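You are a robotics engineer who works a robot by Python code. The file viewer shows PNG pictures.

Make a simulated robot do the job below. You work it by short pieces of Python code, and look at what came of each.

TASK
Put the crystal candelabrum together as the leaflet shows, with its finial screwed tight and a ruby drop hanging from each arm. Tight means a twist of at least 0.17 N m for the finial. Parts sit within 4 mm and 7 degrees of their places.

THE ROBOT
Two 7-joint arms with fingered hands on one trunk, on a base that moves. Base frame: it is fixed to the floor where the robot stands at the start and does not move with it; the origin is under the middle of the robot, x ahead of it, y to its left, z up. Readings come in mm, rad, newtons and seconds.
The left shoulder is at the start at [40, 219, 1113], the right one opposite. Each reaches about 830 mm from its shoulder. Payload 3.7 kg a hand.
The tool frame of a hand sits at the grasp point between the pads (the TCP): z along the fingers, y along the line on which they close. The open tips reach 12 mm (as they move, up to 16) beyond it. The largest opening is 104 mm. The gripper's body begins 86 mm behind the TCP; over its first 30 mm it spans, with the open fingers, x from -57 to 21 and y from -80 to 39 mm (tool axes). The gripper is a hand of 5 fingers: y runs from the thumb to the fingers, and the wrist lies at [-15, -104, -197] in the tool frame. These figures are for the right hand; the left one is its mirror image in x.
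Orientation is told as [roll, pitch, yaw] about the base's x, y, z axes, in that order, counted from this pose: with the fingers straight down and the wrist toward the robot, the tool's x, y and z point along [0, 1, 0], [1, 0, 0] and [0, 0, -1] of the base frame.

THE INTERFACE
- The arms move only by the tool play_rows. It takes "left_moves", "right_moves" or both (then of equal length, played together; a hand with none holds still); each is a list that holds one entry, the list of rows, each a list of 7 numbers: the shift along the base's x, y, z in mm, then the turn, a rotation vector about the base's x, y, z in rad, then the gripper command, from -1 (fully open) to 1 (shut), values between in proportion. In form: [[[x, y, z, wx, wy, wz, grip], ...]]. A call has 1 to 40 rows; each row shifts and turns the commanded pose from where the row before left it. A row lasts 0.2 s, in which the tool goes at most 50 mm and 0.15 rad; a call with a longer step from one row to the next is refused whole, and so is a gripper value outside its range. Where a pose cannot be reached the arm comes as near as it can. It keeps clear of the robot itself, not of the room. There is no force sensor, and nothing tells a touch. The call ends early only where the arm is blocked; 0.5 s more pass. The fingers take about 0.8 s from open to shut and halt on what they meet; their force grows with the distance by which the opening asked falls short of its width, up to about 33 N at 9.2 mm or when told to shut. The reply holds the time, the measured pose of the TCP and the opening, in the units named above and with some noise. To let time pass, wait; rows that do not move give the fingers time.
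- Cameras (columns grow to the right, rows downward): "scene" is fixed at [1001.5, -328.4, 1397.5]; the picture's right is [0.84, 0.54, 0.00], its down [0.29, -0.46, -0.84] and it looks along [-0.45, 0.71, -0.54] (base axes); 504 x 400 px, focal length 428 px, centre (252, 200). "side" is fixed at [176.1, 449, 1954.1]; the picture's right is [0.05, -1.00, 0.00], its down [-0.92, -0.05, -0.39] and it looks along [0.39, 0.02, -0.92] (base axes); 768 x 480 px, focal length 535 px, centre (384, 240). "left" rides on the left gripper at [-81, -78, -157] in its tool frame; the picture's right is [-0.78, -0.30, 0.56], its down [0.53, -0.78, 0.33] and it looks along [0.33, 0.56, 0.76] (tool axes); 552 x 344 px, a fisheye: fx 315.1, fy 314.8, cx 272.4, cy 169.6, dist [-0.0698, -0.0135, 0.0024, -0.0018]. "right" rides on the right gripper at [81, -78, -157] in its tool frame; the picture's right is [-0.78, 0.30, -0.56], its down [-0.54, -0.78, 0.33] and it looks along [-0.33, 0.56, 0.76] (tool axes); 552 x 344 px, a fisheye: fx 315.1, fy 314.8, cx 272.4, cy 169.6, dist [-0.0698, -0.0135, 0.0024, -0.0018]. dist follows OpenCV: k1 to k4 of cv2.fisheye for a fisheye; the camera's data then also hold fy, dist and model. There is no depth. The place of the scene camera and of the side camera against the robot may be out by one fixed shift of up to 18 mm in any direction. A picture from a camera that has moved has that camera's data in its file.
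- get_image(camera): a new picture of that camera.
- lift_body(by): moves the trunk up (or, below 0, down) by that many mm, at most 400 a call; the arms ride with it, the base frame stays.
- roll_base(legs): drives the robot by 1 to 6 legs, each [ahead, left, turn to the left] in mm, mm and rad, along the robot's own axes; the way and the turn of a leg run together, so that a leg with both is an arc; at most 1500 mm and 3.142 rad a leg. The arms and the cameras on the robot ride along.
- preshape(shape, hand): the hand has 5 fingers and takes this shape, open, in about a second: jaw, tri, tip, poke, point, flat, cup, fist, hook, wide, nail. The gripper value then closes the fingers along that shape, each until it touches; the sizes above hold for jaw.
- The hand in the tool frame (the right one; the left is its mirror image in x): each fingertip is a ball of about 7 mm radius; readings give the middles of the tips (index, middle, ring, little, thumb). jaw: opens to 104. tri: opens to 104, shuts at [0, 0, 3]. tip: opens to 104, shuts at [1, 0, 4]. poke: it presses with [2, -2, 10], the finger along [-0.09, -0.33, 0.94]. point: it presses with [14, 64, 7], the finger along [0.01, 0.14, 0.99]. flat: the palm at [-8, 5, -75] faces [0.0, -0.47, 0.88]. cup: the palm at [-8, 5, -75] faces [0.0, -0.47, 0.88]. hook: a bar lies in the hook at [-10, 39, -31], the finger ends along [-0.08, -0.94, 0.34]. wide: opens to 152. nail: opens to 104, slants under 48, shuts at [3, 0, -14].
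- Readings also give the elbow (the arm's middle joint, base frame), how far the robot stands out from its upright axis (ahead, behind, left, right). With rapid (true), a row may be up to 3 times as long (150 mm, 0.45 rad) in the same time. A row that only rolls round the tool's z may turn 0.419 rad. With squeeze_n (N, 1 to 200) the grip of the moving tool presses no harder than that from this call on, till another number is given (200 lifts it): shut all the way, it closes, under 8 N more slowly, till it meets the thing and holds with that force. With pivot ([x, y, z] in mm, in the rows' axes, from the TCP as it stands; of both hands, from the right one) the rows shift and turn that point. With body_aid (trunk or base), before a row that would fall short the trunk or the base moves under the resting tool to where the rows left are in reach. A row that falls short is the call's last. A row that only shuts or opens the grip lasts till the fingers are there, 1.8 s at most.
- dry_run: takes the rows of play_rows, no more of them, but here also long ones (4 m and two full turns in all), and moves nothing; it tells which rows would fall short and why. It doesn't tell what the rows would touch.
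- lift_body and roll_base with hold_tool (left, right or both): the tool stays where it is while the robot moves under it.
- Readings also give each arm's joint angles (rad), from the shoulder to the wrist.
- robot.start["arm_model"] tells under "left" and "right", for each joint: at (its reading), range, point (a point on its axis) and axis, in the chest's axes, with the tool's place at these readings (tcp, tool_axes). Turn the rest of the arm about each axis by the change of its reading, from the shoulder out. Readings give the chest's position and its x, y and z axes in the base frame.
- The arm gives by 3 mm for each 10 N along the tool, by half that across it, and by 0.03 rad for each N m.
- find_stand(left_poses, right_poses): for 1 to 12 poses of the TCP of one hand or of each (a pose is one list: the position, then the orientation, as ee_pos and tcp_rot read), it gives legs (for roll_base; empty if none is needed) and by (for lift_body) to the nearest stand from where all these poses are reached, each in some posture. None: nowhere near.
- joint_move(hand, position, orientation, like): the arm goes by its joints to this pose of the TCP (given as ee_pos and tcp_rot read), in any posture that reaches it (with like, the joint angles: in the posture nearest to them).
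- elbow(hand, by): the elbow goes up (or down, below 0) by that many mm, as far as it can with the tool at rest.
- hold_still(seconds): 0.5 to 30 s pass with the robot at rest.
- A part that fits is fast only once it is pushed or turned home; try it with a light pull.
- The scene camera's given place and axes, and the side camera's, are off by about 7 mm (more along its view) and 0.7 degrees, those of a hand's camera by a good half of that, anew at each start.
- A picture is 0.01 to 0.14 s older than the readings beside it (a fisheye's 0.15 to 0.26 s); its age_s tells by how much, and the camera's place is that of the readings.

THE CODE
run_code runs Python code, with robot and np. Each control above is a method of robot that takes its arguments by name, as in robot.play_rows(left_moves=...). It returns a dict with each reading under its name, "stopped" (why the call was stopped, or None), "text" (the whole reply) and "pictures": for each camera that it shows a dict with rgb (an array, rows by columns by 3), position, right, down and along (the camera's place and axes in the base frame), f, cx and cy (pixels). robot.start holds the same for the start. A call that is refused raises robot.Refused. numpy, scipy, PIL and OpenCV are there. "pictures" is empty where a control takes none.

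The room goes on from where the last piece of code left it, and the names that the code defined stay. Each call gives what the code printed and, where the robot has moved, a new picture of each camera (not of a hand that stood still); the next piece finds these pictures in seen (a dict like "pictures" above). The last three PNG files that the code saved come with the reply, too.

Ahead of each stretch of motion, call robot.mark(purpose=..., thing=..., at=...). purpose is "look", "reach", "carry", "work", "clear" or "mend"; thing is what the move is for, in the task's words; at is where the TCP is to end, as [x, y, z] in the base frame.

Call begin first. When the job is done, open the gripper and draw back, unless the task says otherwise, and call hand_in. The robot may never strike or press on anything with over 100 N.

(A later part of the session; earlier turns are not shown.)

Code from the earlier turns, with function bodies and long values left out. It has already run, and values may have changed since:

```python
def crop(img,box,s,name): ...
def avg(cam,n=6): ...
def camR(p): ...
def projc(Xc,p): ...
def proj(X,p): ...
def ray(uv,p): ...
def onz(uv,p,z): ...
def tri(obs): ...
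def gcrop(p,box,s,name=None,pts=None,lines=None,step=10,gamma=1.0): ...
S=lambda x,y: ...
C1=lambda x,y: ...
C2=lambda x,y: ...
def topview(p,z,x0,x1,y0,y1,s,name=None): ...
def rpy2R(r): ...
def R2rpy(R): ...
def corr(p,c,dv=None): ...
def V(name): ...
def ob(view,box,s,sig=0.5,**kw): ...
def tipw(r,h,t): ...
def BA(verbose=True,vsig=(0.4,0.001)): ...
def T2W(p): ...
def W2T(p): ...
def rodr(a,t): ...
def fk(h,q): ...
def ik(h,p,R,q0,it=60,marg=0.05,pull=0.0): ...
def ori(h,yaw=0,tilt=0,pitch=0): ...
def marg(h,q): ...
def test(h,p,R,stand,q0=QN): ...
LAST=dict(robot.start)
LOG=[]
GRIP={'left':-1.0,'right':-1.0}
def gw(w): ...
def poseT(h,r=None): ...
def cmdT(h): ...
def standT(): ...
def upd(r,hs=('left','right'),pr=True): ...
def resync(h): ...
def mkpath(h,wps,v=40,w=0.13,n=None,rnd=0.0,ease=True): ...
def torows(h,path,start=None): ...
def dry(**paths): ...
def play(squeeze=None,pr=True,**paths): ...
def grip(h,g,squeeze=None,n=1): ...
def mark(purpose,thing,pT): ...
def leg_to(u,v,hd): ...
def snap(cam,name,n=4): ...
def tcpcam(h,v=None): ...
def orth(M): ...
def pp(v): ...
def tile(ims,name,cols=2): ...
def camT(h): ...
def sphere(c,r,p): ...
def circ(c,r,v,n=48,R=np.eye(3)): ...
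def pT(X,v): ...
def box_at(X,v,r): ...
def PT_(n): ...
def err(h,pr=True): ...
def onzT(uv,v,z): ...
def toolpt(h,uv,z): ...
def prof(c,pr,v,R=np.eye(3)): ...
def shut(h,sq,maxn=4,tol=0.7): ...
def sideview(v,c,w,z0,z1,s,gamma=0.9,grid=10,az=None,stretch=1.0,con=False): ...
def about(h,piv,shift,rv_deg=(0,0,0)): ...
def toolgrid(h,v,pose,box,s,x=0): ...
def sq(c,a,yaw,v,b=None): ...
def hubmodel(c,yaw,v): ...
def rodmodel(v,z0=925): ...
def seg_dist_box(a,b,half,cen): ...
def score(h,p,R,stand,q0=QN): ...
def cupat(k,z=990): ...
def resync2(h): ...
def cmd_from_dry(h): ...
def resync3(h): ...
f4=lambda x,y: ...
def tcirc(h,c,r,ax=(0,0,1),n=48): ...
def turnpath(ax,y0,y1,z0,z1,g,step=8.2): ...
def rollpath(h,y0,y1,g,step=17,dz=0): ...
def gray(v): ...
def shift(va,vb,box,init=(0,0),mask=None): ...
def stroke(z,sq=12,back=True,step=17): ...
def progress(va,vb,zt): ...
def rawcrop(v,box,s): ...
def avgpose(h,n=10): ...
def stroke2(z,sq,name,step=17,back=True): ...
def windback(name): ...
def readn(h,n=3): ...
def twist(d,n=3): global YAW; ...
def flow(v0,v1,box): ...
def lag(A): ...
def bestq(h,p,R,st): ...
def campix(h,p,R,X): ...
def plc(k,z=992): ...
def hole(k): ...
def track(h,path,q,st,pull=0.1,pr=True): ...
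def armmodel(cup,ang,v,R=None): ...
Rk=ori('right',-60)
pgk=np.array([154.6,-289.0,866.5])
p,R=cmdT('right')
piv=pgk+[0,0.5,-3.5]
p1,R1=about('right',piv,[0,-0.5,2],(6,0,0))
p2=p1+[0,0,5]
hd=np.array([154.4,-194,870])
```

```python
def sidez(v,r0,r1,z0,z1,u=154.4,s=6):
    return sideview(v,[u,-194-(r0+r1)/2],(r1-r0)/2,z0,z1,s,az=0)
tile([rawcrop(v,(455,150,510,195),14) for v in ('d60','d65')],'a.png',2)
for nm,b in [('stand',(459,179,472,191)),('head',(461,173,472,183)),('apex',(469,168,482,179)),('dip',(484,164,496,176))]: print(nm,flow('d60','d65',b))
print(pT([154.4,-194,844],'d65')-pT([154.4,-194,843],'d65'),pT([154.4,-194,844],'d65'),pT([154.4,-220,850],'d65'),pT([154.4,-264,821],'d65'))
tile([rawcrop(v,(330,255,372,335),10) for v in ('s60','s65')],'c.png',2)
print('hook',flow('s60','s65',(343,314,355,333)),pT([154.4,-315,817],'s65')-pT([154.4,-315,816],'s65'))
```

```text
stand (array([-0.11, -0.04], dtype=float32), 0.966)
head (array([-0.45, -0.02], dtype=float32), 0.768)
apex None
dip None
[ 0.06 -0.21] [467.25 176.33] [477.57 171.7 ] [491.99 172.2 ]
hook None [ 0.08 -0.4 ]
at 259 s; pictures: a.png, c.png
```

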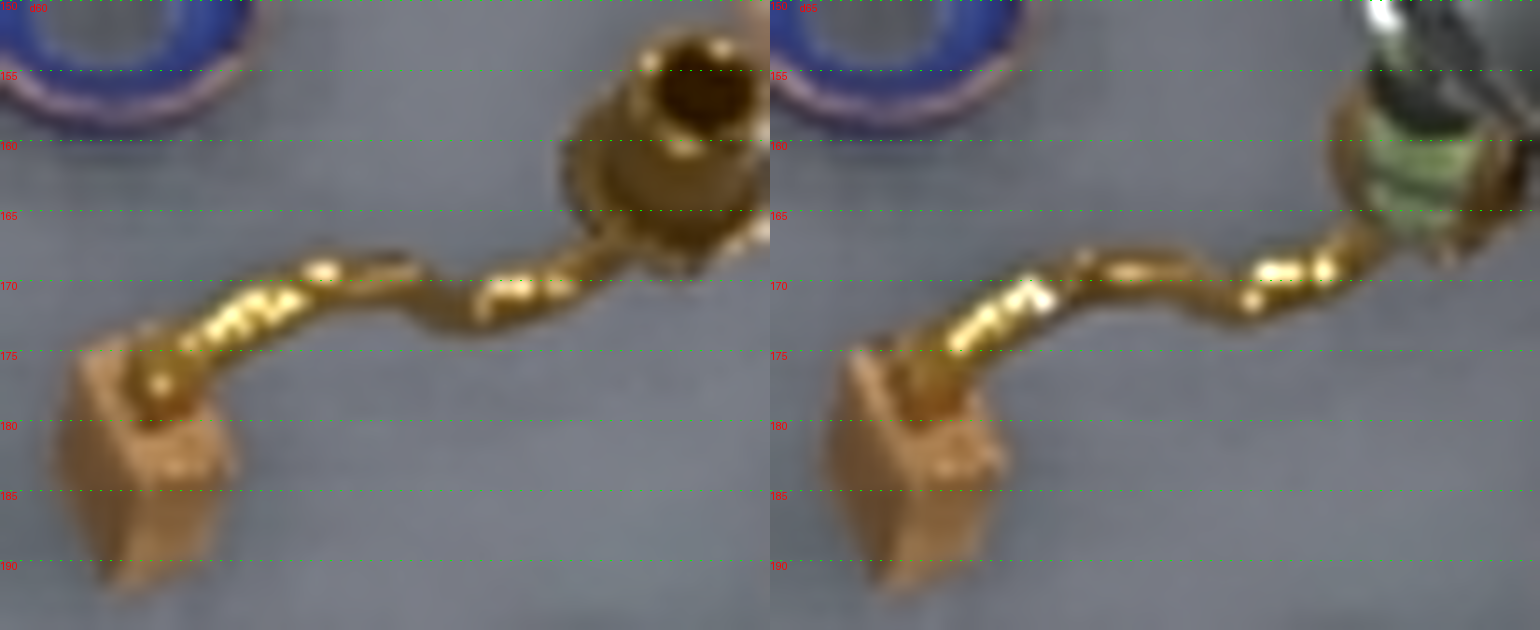

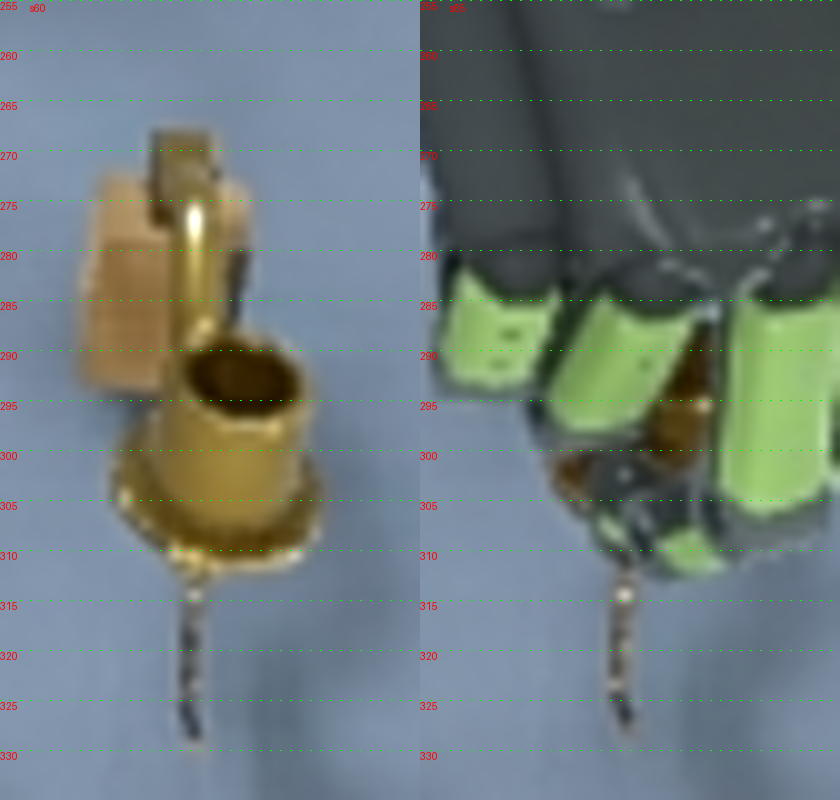

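```python
hd4=np.array([154.4,-194.0,844]); Rh=ori('right',0,6)
def tcp_for_head(hd,R,ztip=-3.5,xoff=5.5,h='right'):
    "hd: centre of the head's top; thumb tip centre ztip below the top"
    s=1 if h=='right' else -1
    return np.array(hd,float)+[0,0,ztip]-R@np.array([s*xoff,-0.5,3.5])+[0,0,(R@np.array([s*xoff,0,0]))[2]]
ph=tcp_for_head(hd4,Rh); print(ph,[ (ph+Rh@t).round(1) for t in ([8.5,12,4],[-9,12,4],[0,-13,3])])
mark('mend','arm',ph)
play(right=mkpath('right',[(pgk,Rk,1)],n=3),pr=False)
play(right=[(pgk,Rk,gw(40))],pr=False)
play(right=mkpath('right',[(pgk+[0,2,36],ori('right',-55),gw(38)),(ph+[0,-12,58],ori('right',-8,5),gw(32)),(ph+[0,0,26],Rh,gw(30))],v=22,rnd=0.6))
snap('right','r66'); snap('scene','s66')
def headmodel(hd,v,R=np.eye(3),a=5.5,peg=0):
    C=np.array([[a,a,0],[-a,a,0],[-a,-a,0],[a,-a,0],[a,a,0]],float); hd=np.array(hd,float)
    L=[pT(hd+C@R.T,v),pT(hd+(C+[0,0,-13])@R.T,v)]+[pT(hd+np.array([c,c+[0,0,-13]])@R.T,v) for c in C[:4]]
    if peg:
        C=C*3.5/a; L+=[pT(hd+(C+[0,0,-13-peg])@R.T,v)]+[pT(hd+np.array([c+[0,0,-13],c+[0,0,-13-peg]])@R.T,v) for c in C[:4]]
    return L
b=box_at(hd4,'r66',50)
tile([gcrop(V('r66'),b,8,lines=headmodel(hd4,'r66')),gcrop(V('r66'),b,8)],'a.png',2)
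sideview('r66',hd4+[0,-35,0],55,805,885,10,az=0,con=True).save('b.png')
```

```text
[ 154.9  -199.84  843.98] [array([ 166.9, -191. ,  840.9]), array([ 166.9, -208.4,  839.1]), array([ 141.9, -199.5,  841. ])]
t=263.8 right T [ 154.62 -200.13  869.9 ] d [-0.28 -0.3  -0.08] drot [ 0.25 -0.17 -0.08] w 29.5 q [ 0.94  0.55 -0.73  1.27  0.73 -1.17  0.46] elb [-220. -338. 1002.] chest 1159.3
at 264 s; pictures: scene, right, side, a.png, b.png
```

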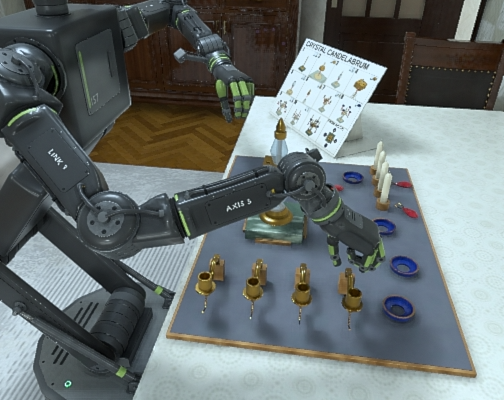

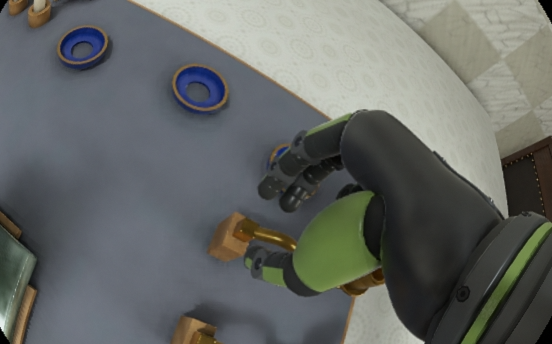

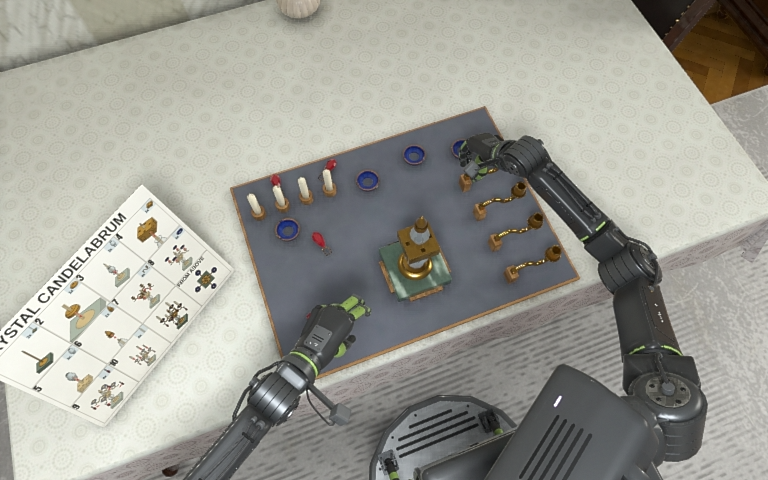

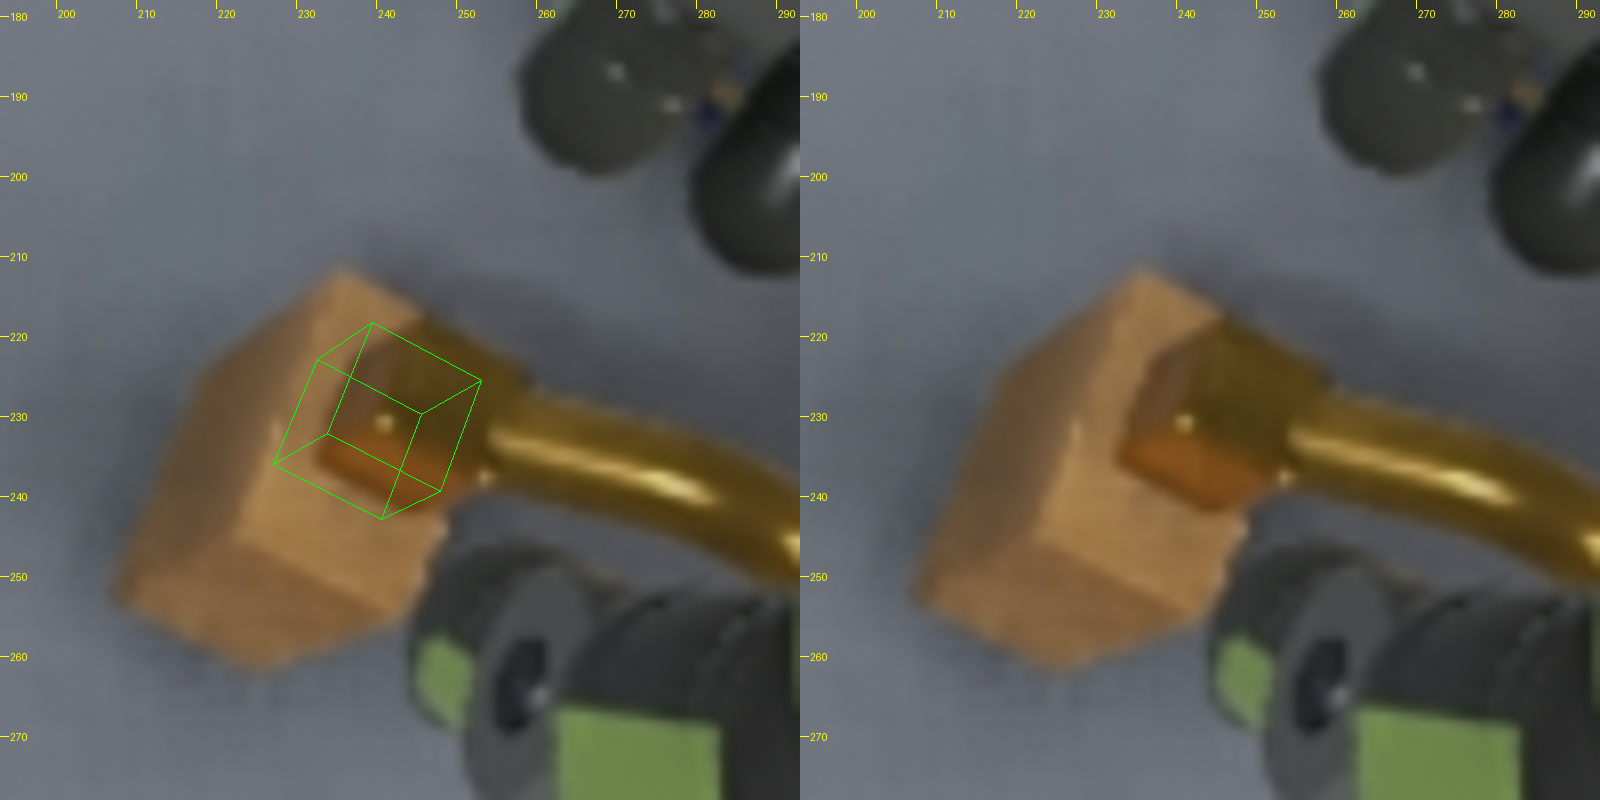

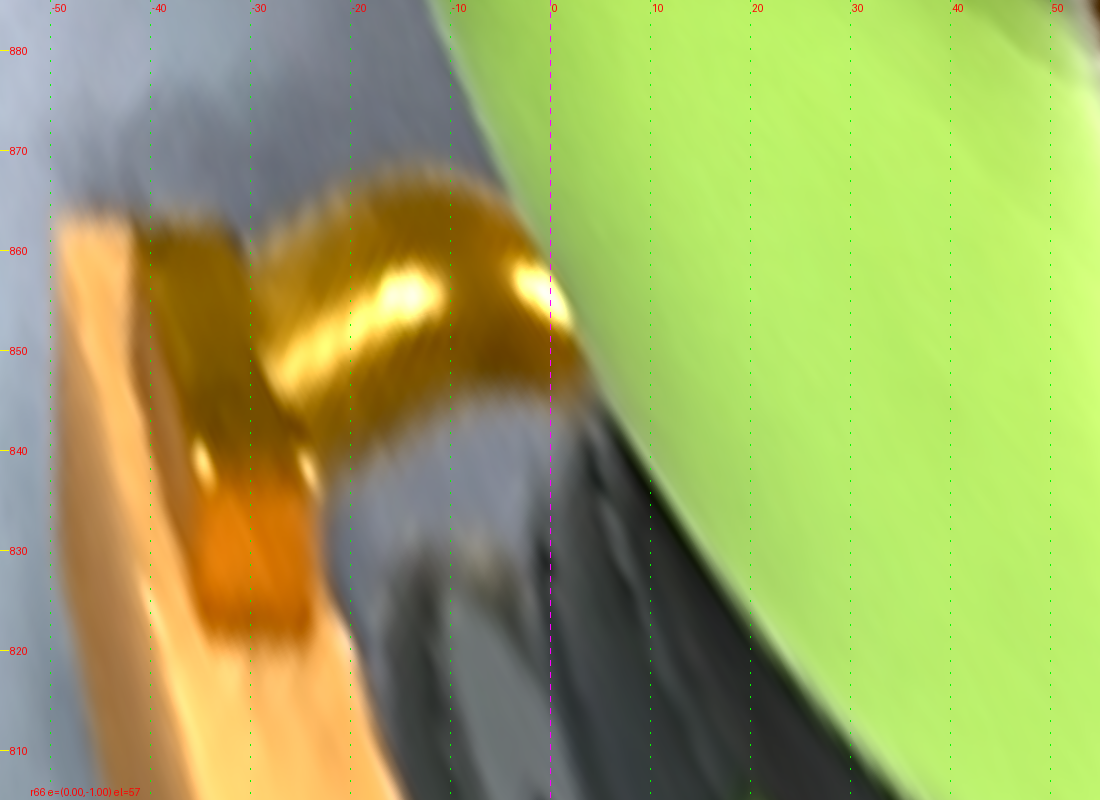

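```python
tile([gcrop(V('r61'),(105,280,165,340),12,step=5),gcrop(V('r63'),(100,275,160,335),12,step=5),gcrop(V('r66'),(205,205,265,265),12,step=5),gcrop(V('s66'),(325,255,365,295),18,step=5)],'a.png',2)
```

```text
at 264 s; pictures: a.png
```

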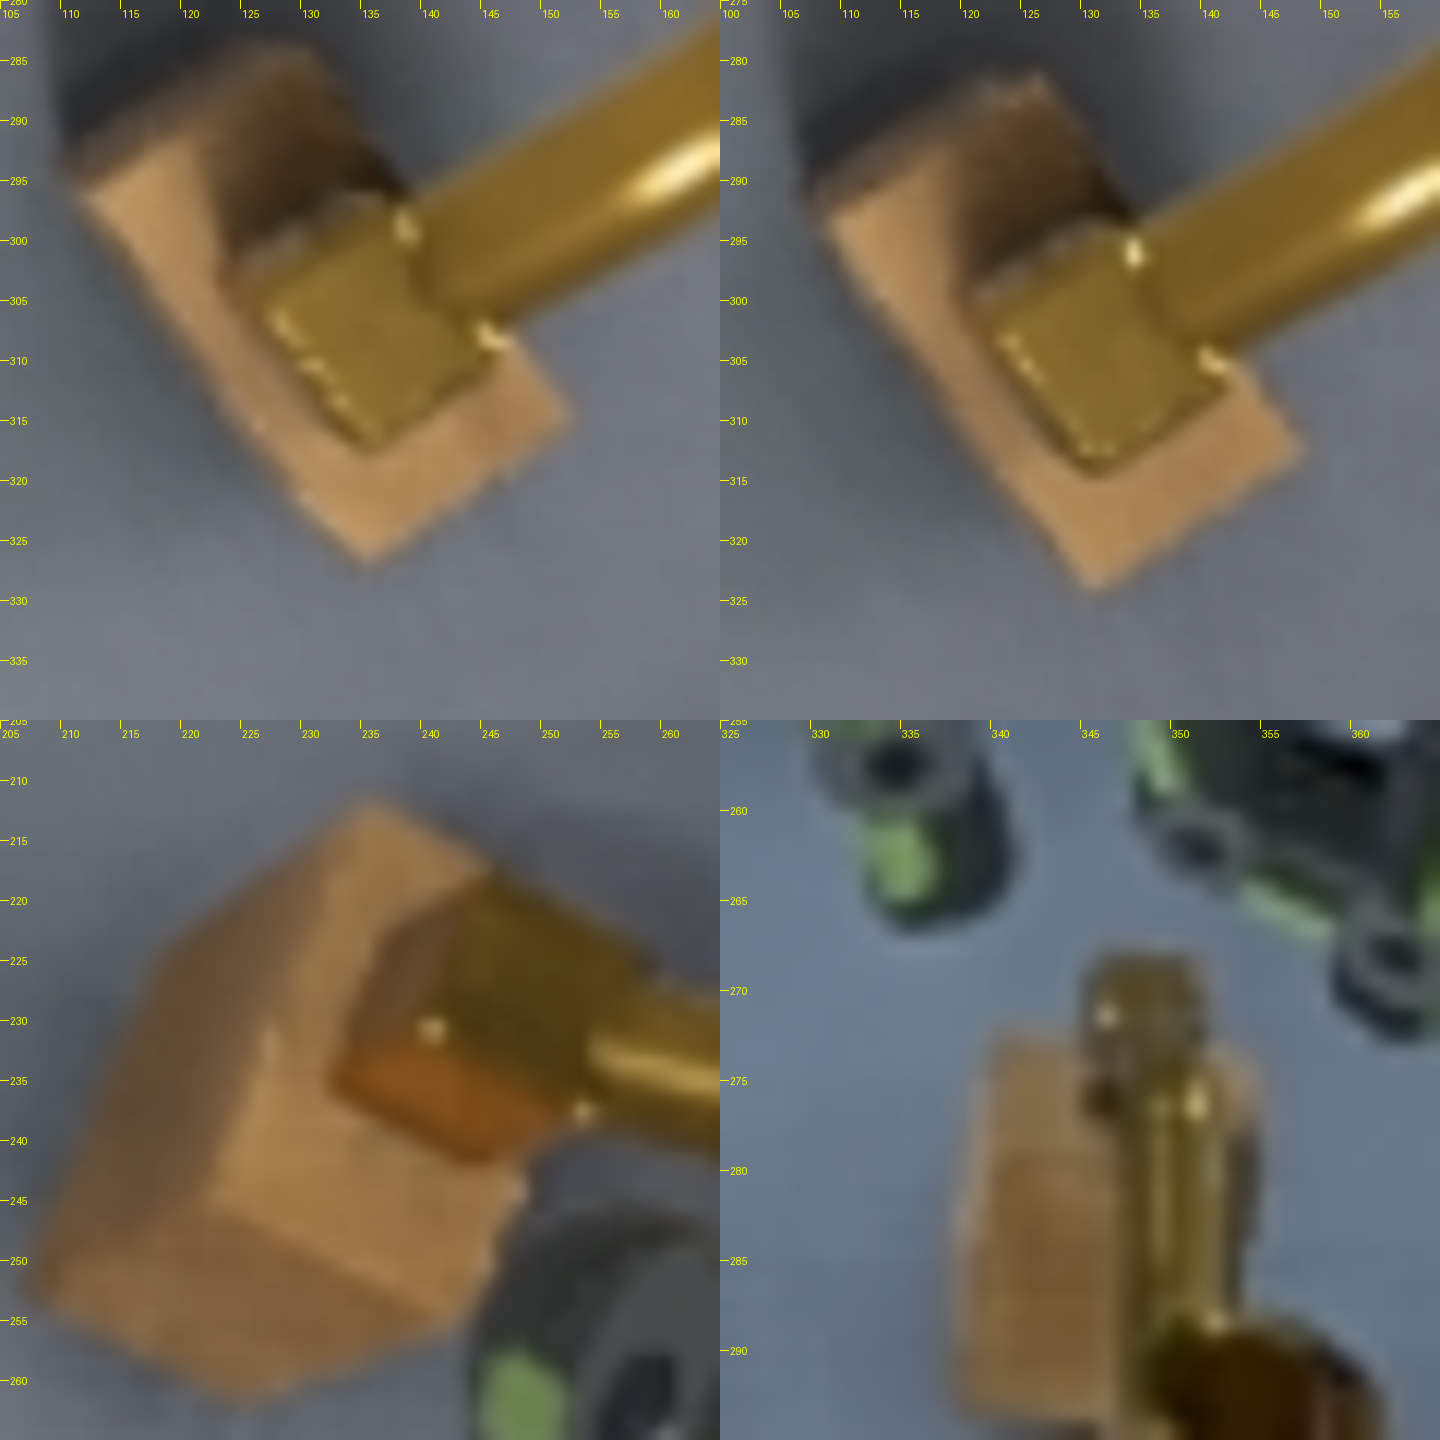

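```python
def T3(**o):
    X,res=tri([(uv,V(v)) for v,uv in o.items()]); return W2T(X).round(1),[r.tolist() for r in res]
print('A',T3(r61=(111.3,296.3),r63=(108.5,293.3),r66=(235.3,211.3)))
print('B',T3(r61=(135.5,327.5),r63=(131,324.3),r66=(222.3,245.3)),T3(r61=(135.5,327.5),r63=(131,324.3),r66=(222.3,245.3),s66=(340,272)))
print('C',T3(r61=(153,314.8),r63=(148.8,312),r66=(241.5,255.3)),T3(r61=(153,314.8),r63=(148.8,312),r66=(241.5,255.3),s66=(339.8,279.3)))
print('h1',T3(r61=(135.7,318),r63=(131,314.7),r66=(239.7,231.5)),T3(r61=(135.7,318),r63=(131,314.7),r66=(239.7,231.5),s66=(345.5,267.6)))
print('h2',T3(r61=(126.3,305.7),r63=(122.3,303),r66=(245.5,217.7)),T3(r61=(126.3,305.7),r63=(122.3,303),r66=(245.5,217.7),s66=(351.7,268)))
print('h3',T3(r61=(146.5,310),r63=(142.5,307),r66=(254,238.7)))
print('foot',onzT((206.8,252.5),'r66',789.3),onzT((225,262.5),'r66',789.3))
print(W2T(V('r66')['position']),tcpcam('right','r66')[0])
```

```text
A (array([ 168.3, -185.4,  833.4]), [[1.4, -0.7], [0.0, 0.5], [-1.1, -1.1]])
B (array([ 140.5, -186. ,  833.8]), [[0.7, -0.7], [0.7, 0.5], [-1.1, -1.2]]) (array([ 140.9, -186.6,  830.4]), [[0.3, -2.1], [0.3, -0.8], [-1.9, -0.4], [-0.6, -0.6]])
C (array([ 140.6, -203.5,  831.2]), [[0.1, -0.5], [-0.4, 0.6], [0.2, 0.2]]) (array([ 140.7, -204.3,  827.7]), [[-0.1, -1.7], [-0.6, -0.6], [-0.7, 1.2], [-0.4, -0.5]])
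h1 (array([ 149.2, -189.8,  849.9]), [[0.5, -0.7], [0.3, 0.6], [-0.6, -0.7]]) (array([ 149.5, -190.5,  846.3]), [[0.2, -2.2], [0.0, -0.8], [-1.7, 0.6], [-0.4, -0.6]])
h2 (array([ 159.4, -189.6,  851.3]), [[0.8, -0.4], [0.1, 0.3], [-0.7, -0.7]]) (array([ 160.1, -190.4,  847. ]), [[0.3, -2.5], [-0.4, -1.7], [-1.8, 0.5], [-0.9, -0.7]])
h3 (array([ 149.3, -200.3,  850.1]), [[1.2, -0.7], [0.1, 0.5], [-1.0, -1.0]])
foot [ 142.59 -188.23  789.3 ] [ 141.78 -205.67  789.3 ]
[  75.33 -137.5  1034.73] [ 154.87 -201.06  869.97]
at 264 s; pictures: none, as the robot has not moved
```

```python
hd4=np.array([154.7,-194.3,849]); ph=tcp_for_head(hd4,Rh,-4); print(ph)
play(right=mkpath('right',[(ph,Rh,gw(26))],v=10))
shut('right',30); snap('right','r67'); snap('scene','s67')
mark('carry','arm',hole('F')+[4,0,17])
piv=hd4+[0,0,-16]
p1,R1=about('right',piv,[0,0,6],(-1.5,0,0))
play(right=mkpath('right',[(p1,R1,1)],n=3)); print(LAST['right_fingertips'])
snap('right','r68'); snap('scene','s68'); snap('side','d68')
tile([gcrop(V(v),(215,170,385,320),5) for v in ('r67','r68')],'a.png',2)
tile([rawcrop(v,(330,255,372,335),10) for v in ('s66','s67','s68')],'c.png',3)
```

```text
[ 155.2  -200.14  848.48]
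t=265.0 right T [ 155.86 -199.6   849.4 ] d [0.66 0.54 0.92] drot [ 0.07 -0.   -0.25] w 25.4 q [ 0.92  0.55 -0.76  1.24  0.73 -1.11  0.46] elb [-224. -335.  999.] chest 1160.8
widths [2.8, 3.0] [[10.0, 5.3, 1.9], [-9.5, 12.0, 5.4], [-24.6, -5.1, -64.7], [-37.4, -5.5, -69.8], [-0.7, -5.0, 2.1]]
t=267.4 right T [ 151.13 -197.43  848.7 ] d [-4.07  2.7   0.22] drot [ 0.19  0.57 -0.08] w 3.0 q [ 0.92  0.55 -0.76  1.25  0.74 -1.13  0.47] elb [-223. -333.  995.] chest 1160.2
t=268.6 right T [ 151.55 -192.67  855.7 ] d [-3.65  7.05  1.07] drot [ 0.71  0.34 -0.19] w 3.9 q [ 0.93  0.54 -0.77  1.26  0.72 -1.15  0.48] elb [-224. -332.  999.] chest 1160.5
[[6.7, 4.1, 2.2], [-13.2, 12.8, 4.9], [-24.3, -5.8, -66.5], [-37.4, -5.5, -69.8], [-5.5, -4.1, 1.5]]
at 269 s; pictures: scene, right, side, a.png, c.png
```

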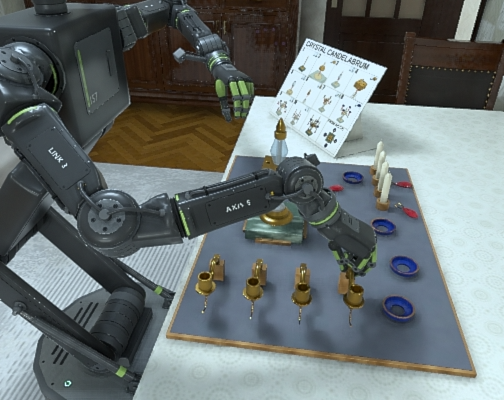

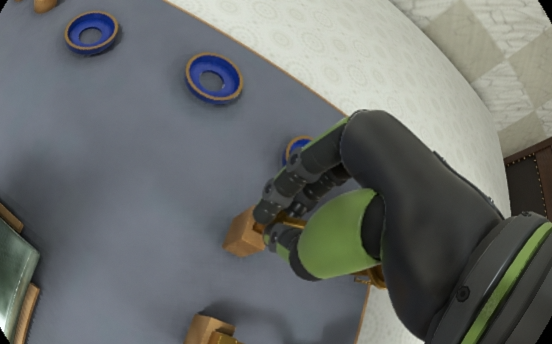

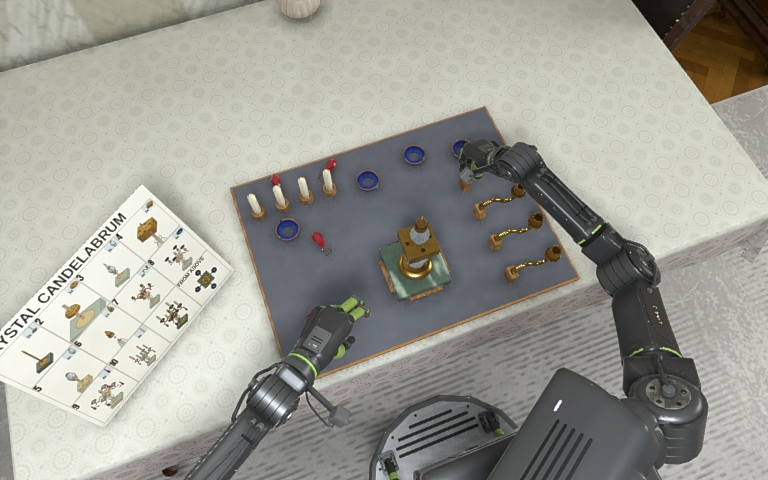

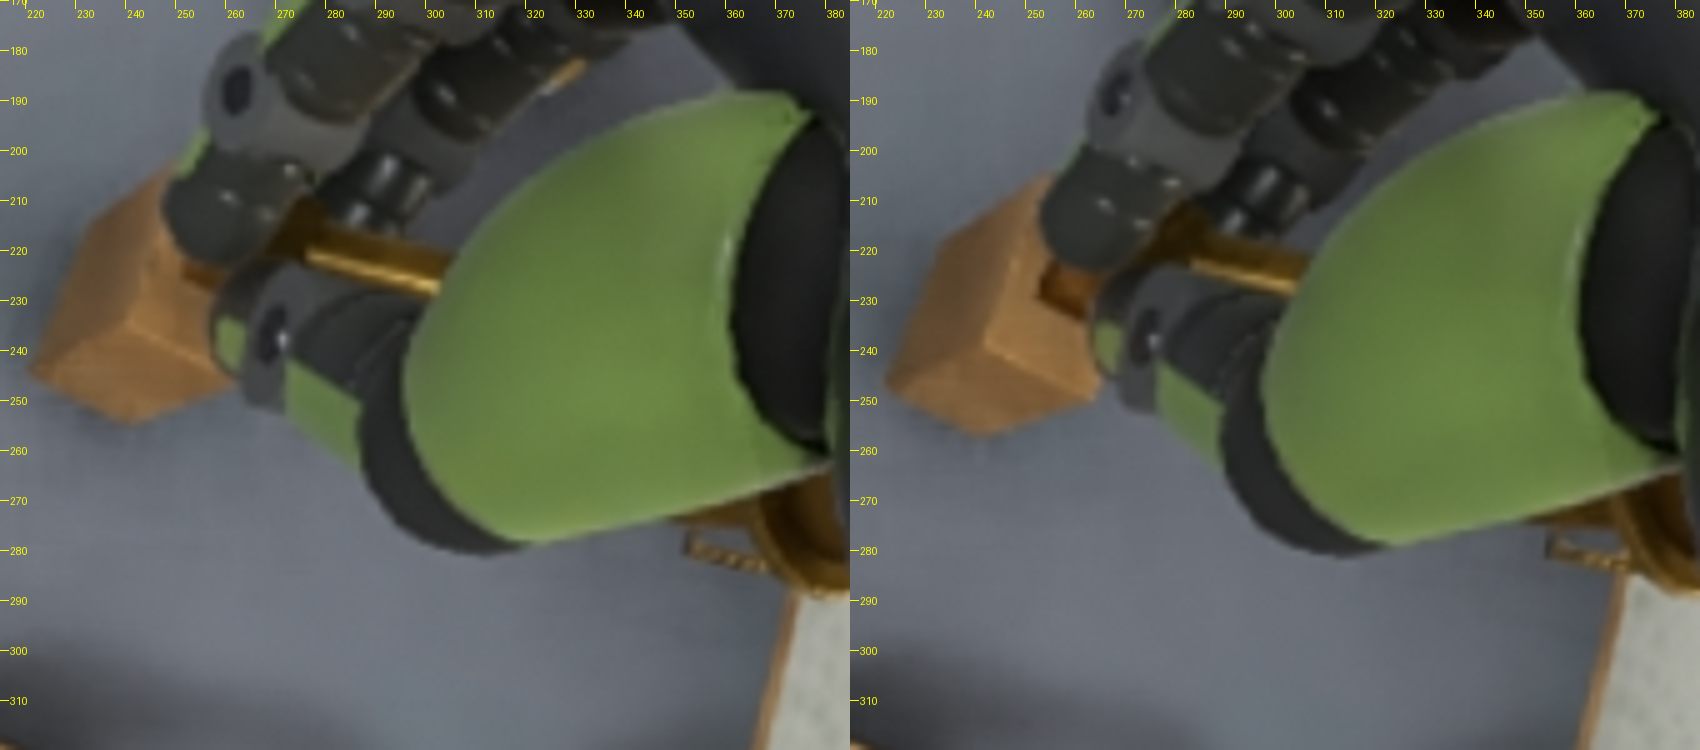

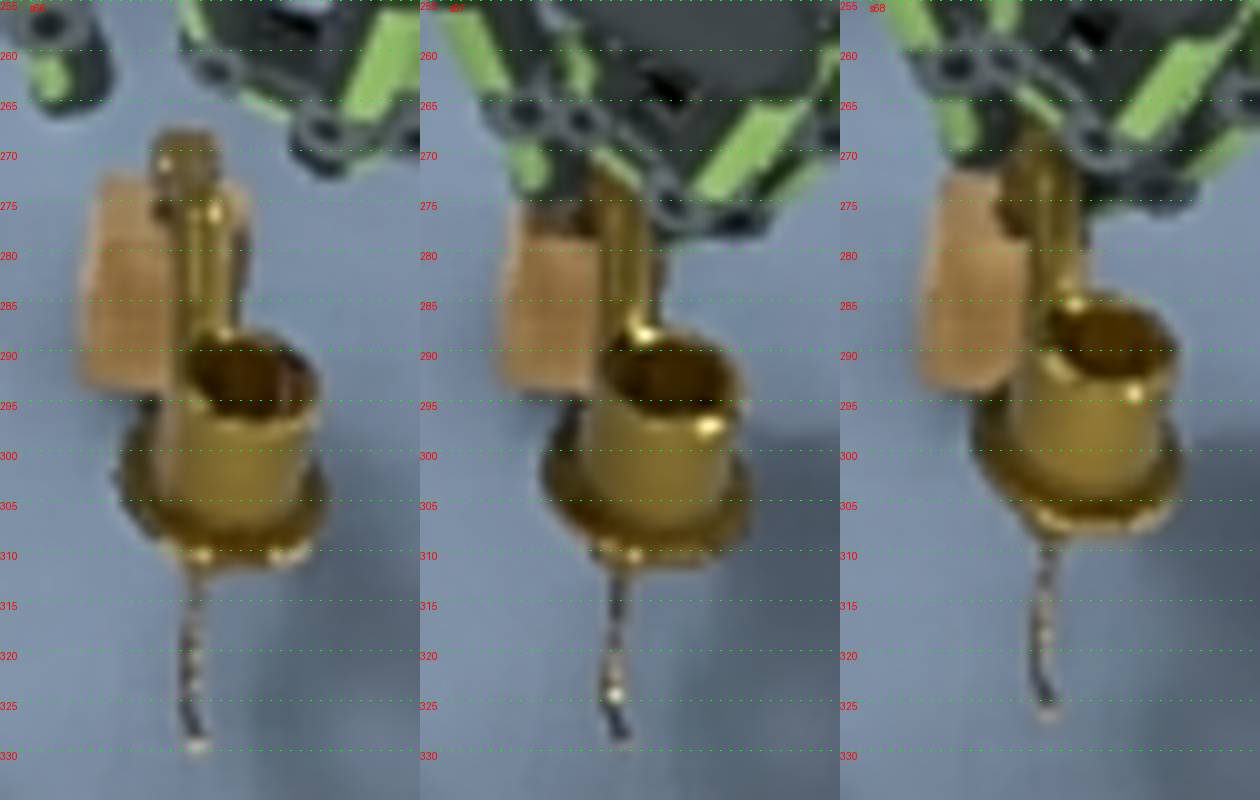

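```python
print(cmd_from_dry('right'),cmdT('right')[0],poseT('right')[0],tcpcam('right')[0])
for v in ('r66','r67','r68'): print(v,pT([140.5,-186,833],v),tcpcam('right',v)[0])
for L in LOG[-6:]: print(L['time'],W2T(L['right_ee_pos']).round(1),L['right_grip_width'],L['chest position'],L['robot x, y, heading']); 
print(LOG[-1]['text']); print(LOG[-2]['text'][:700])
```

```text
[ 155.58 -199.19  854.3 ] [ 155.2  -199.73  854.63] [ 151.55 -192.67  855.7 ] [ 150.85 -194.03  855.  ]
r66 [220.78 244.37] [ 154.87 -201.06  869.97]
r67 [239.06 233.87] [ 149.96 -197.74  848.75]
r68 [239.52 239.32] [ 150.85 -194.03  855.  ]
263.8 [ 154.6 -200.1  869.9] 29.5 [155.5, 239.3, 1159.3] [150.7, 238.3, 0.428]
265.0 [ 155.9 -199.6  849.4] 25.4 [156.5, 239.4, 1160.8] [150.7, 238.3, 0.428]
266.7 [ 153.8 -201.4  848. ] 2.8 [156.4, 239.0, 1160.7] [150.7, 238.3, 0.428]
267.4 [ 151.1 -197.4  848.7] 3.0 [154.9, 239.2, 1160.2] [150.5, 238.3, 0.428]
267.4 [ 151.1 -197.4  848.7] 3.0 [154.9, 239.2, 1160.2] [150.5, 238.3, 0.428]
268.6 [ 151.5 -192.7  855.7] 3.9 [153.5, 238.5, 1160.5] [150.6, 238.4, 0.428]
time: 268.6
left_ee_pos: [426.5, 517.9, 986.5]
left_tcp_rot: [-0.174, -0.487, -0.355]
left_grip_width: 40.9
left_shape: tri
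left_fingertips: [[-7.9, 28.2, 4.0], [7.0, 27.4, 3.5], [24.8, -7.4, -56.4], [36.5, -7.8, -61.6], [0.0, -29.3, 3.5]]
left_joint angles: [1.892, 1.452, -2.143, 2.429, 1.213, -0.239, 0.372]
left_elbow: [16.4, 759.6, 1160.2]
right_ee_pos: [837.6, 295.5, 855.7]
right_tcp_rot: [0.091, 0.006, 0.426]
right_grip_width: 3.9
right_shape: tri
right_fingertips: [[6.7, 4.1, 2.2], [-13.2, 12.8, 4.9], [-24.3, -5.8, -66.5], [-37.4, -5.5, -69.8], [-5.5, -4.1, 1.5]]
right_joint angles: [0.934, 0.543, -0.766, 1.257, 0.719, -1.147, 0.482]
right_elbow: [553.9, 12.7, 998.7]
right joints allow a turn about the tool's z of: [1.571, -1.047]
trunk travel left (down, up): [-389.0, 83.0]
robot x, y, heading: [150.6, 238.4, 0.428]
stands out: [698.0, 351.0, 602.0, 447.0]
chest position: [153.5, 238.5, 1160.5]
chest axes: [[0.9101, 0.4144, 0.0006], [-0.4144, 0.9101, -0.002], [-0.0013, 0.0016, 1.0]]
time: 267.4
left_ee_pos: [427.3, 518.1, 988.0]
left_tcp_rot: [-0.176, -0.483, -0.354]
left_grip_width: 40.9
left_shape: tri
left_fingertips: [[-7.9, 28.2, 4.0], [7.0, 27.4, 3.5], [24.8, -7.4, -56.4], [36.5, -7.8, -61.6], [0.0, -29.3, 3.5]]
left_joint angles: [1.902, 1.454, -2.138, 2.435, 1.236, -0.253, 0.365]
left_elbow: [16.4, 759.6, 1160.2]
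right_ee_pos: [839.2, 291.0, 848.7]
right_tcp_rot: [0.108, 0.01, 0.428]
right_grip_width: 3.0
right_shape: tri
right_fingertips: [[10.0, 5.3, 1.9], [-9.5, 12.0, 5.4], [-24.6, -5.1, -64.7], [-37.4, -5.5, -69.8], [-0.7, -5.0, 2.1]]
right_joint angles: [0.923, 0.548, -0.757, 1.246, 0.74, -1.131, 0.466]
right_elbow: [555.6, 12.1, 994.8]
right joints allow a
at 269 s; pictures: scene, side
```

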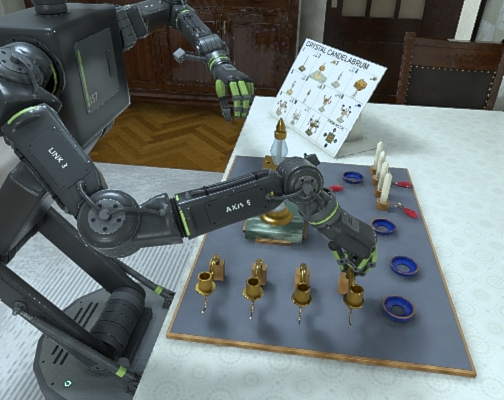

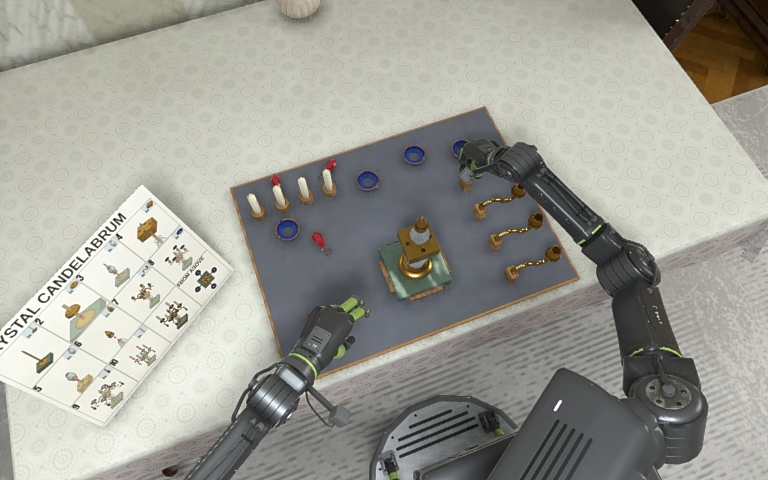

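```python
mark('mend','arm',cmdT('right')[0])
p,R=cmdT('right'); play(right=[(p,R,gw(28))]); print(LAST['right_fingertips'])
snap('right','r69'); snap('scene','s69')
tile([rawcrop(v,(330,255,372,335),10) for v in ('s66','s68','s69')],'c.png',3)
b=box_at(hd4,'r69',50)
tile([gcrop(V('r69'),b,8,lines=headmodel([154.4,-195.2,849.5],'r69')),gcrop(V('r69'),b,8)],'a.png',2)
```

```text
t=269.9 right T [ 155.68 -199.74  854.6 ] d [ 0.48 -0.01 -0.03] drot [ 0.03  0.06 -0.19] w 29.1 q [ 0.94  0.55 -0.77  1.25  0.71 -1.15  0.47] elb [-222. -332. 1001.] chest 1161.5
[[9.2, 22.4, 3.9], [-8.3, 21.3, 3.9], [-24.7, -8.3, -57.4], [-36.2, -8.1, -62.8], [-1.2, -22.1, 3.1]]
at 270 s; pictures: scene, right, side, c.png, a.png
```

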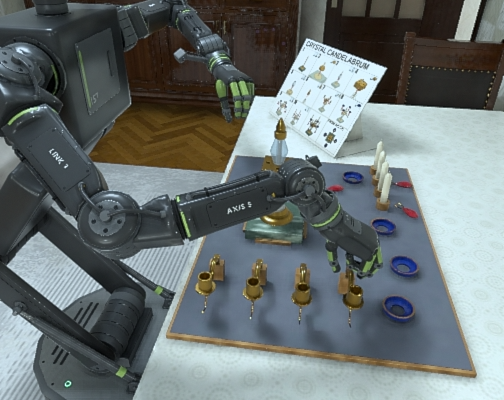

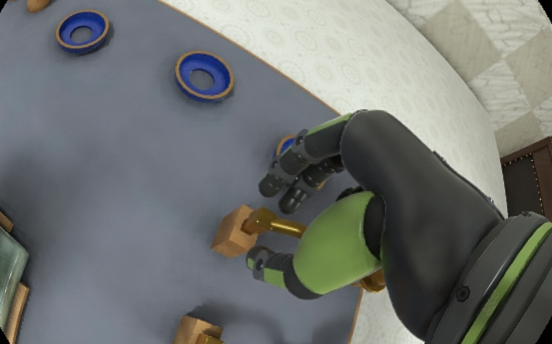

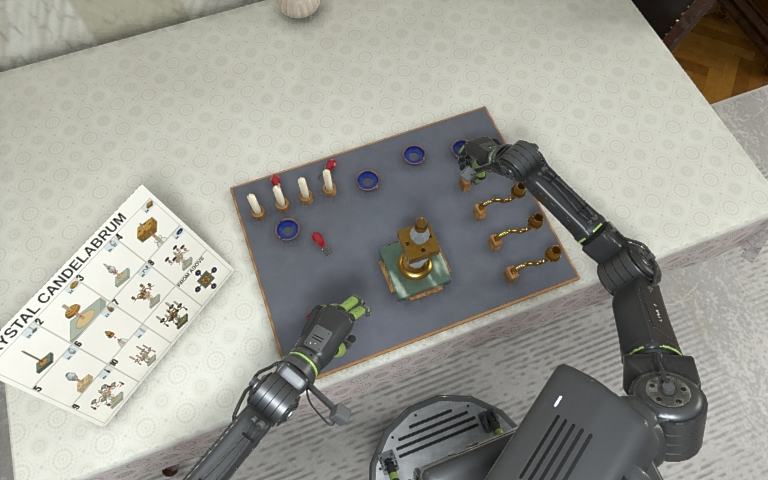

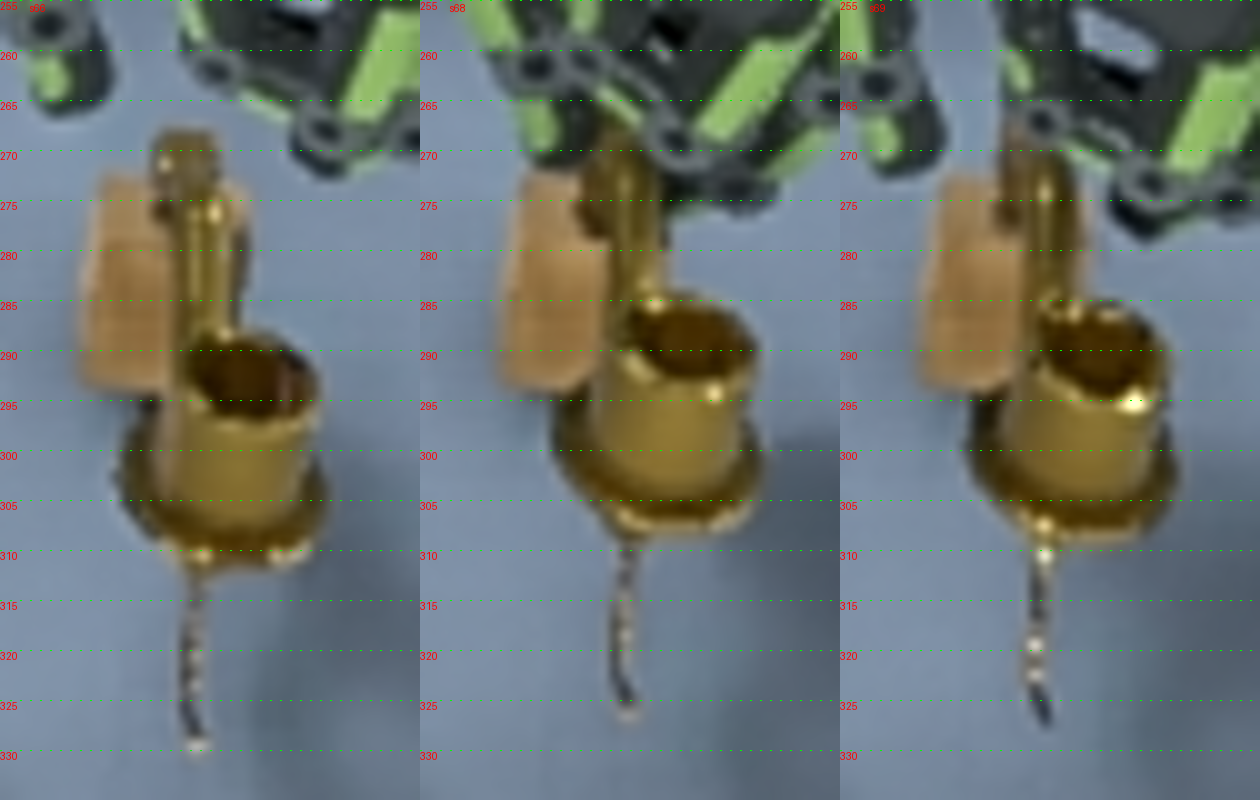

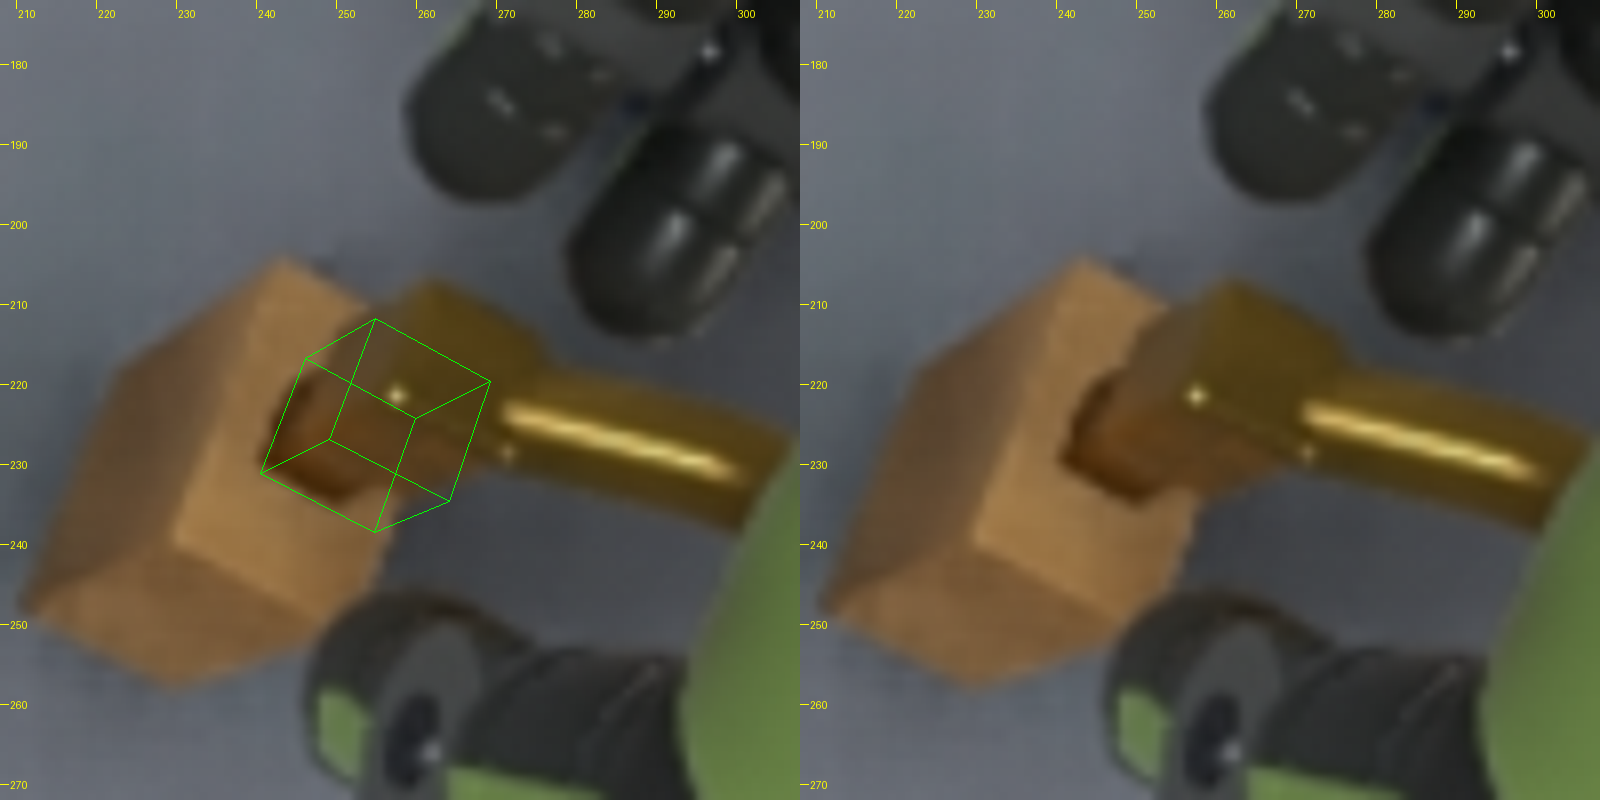

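```python
Rh=ori('right',0,12); hd4=np.array([154.5,-195.2,856])
pa=np.array([155.0,-196.5,888]); mark('mend','arm',pa-[0,0,33])
play(right=mkpath('right',[(pa,Rh,gw(40))],v=15))
r=robot.preshape(shape='tip',hand='right'); GRIP['right']=-1; LAST.update({k:v for k,v in r.items() if k!='pictures'}); upd(r,('right',)); print(cmd_from_dry('right'),LAST['right_fingertips'])
play(right=mkpath('right',[(pa-[0,0,12],Rh,gw(30))],n=3)); print(LAST['right_fingertips'])
snap('right','r70'); snap('scene','s70')
b=box_at(hd4,'r70',50)
tile([gcrop(V('r70'),b,8,lines=headmodel(hd4,'r70')+[sq([154.4,-194.8,832.5],13.8,0,'r70',8.8)]),gcrop(V('r70'),b,8)],'a.png',2)
```

```text
t=271.2 right T [ 155.83 -197.49  888.2 ] d [ 0.83 -0.99  0.2 ] drot [-0.14  0.34 -0.19] w 37.8 q [ 0.95  0.57 -0.69  1.26  0.84 -1.17  0.45] elb [-222. -342. 1006.] chest 1161.5
t=272.1 right T [ 155.69 -197.32  888.6 ] d [ 0.69 -0.82  0.6 ] drot [-0.14  0.23 -0.08] w 92.3 q [ 0.95  0.57 -0.69  1.26  0.83 -1.17  0.45] elb [-222. -342. 1006.] chest 1161.5
[ 154.66 -196.28  888.1 ] [[0.7, 59.2, 1.9], [-8.9, -3.1, -44.5], [-24.2, -7.8, -54.9], [-35.9, -7.7, -61.4], [0.8, -59.1, 0.9]]
t=273.3 right T [ 155.1  -196.94  874.4 ] d [ 0.1  -0.44 -1.6 ] drot [-0.14  0.34 -0.08] w 40.6 q [ 0.93  0.56 -0.69  1.25  0.83 -1.14  0.44] elb [-225. -338. 1004.] chest 1161.5
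[[0.1, 26.5, 3.8], [-9.2, -2.5, -46.8], [-24.2, -7.8, -54.9], [-35.9, -7.7, -61.4], [0.0, -26.9, 3.5]]
at 274 s; pictures: scene, right, side, a.png
```

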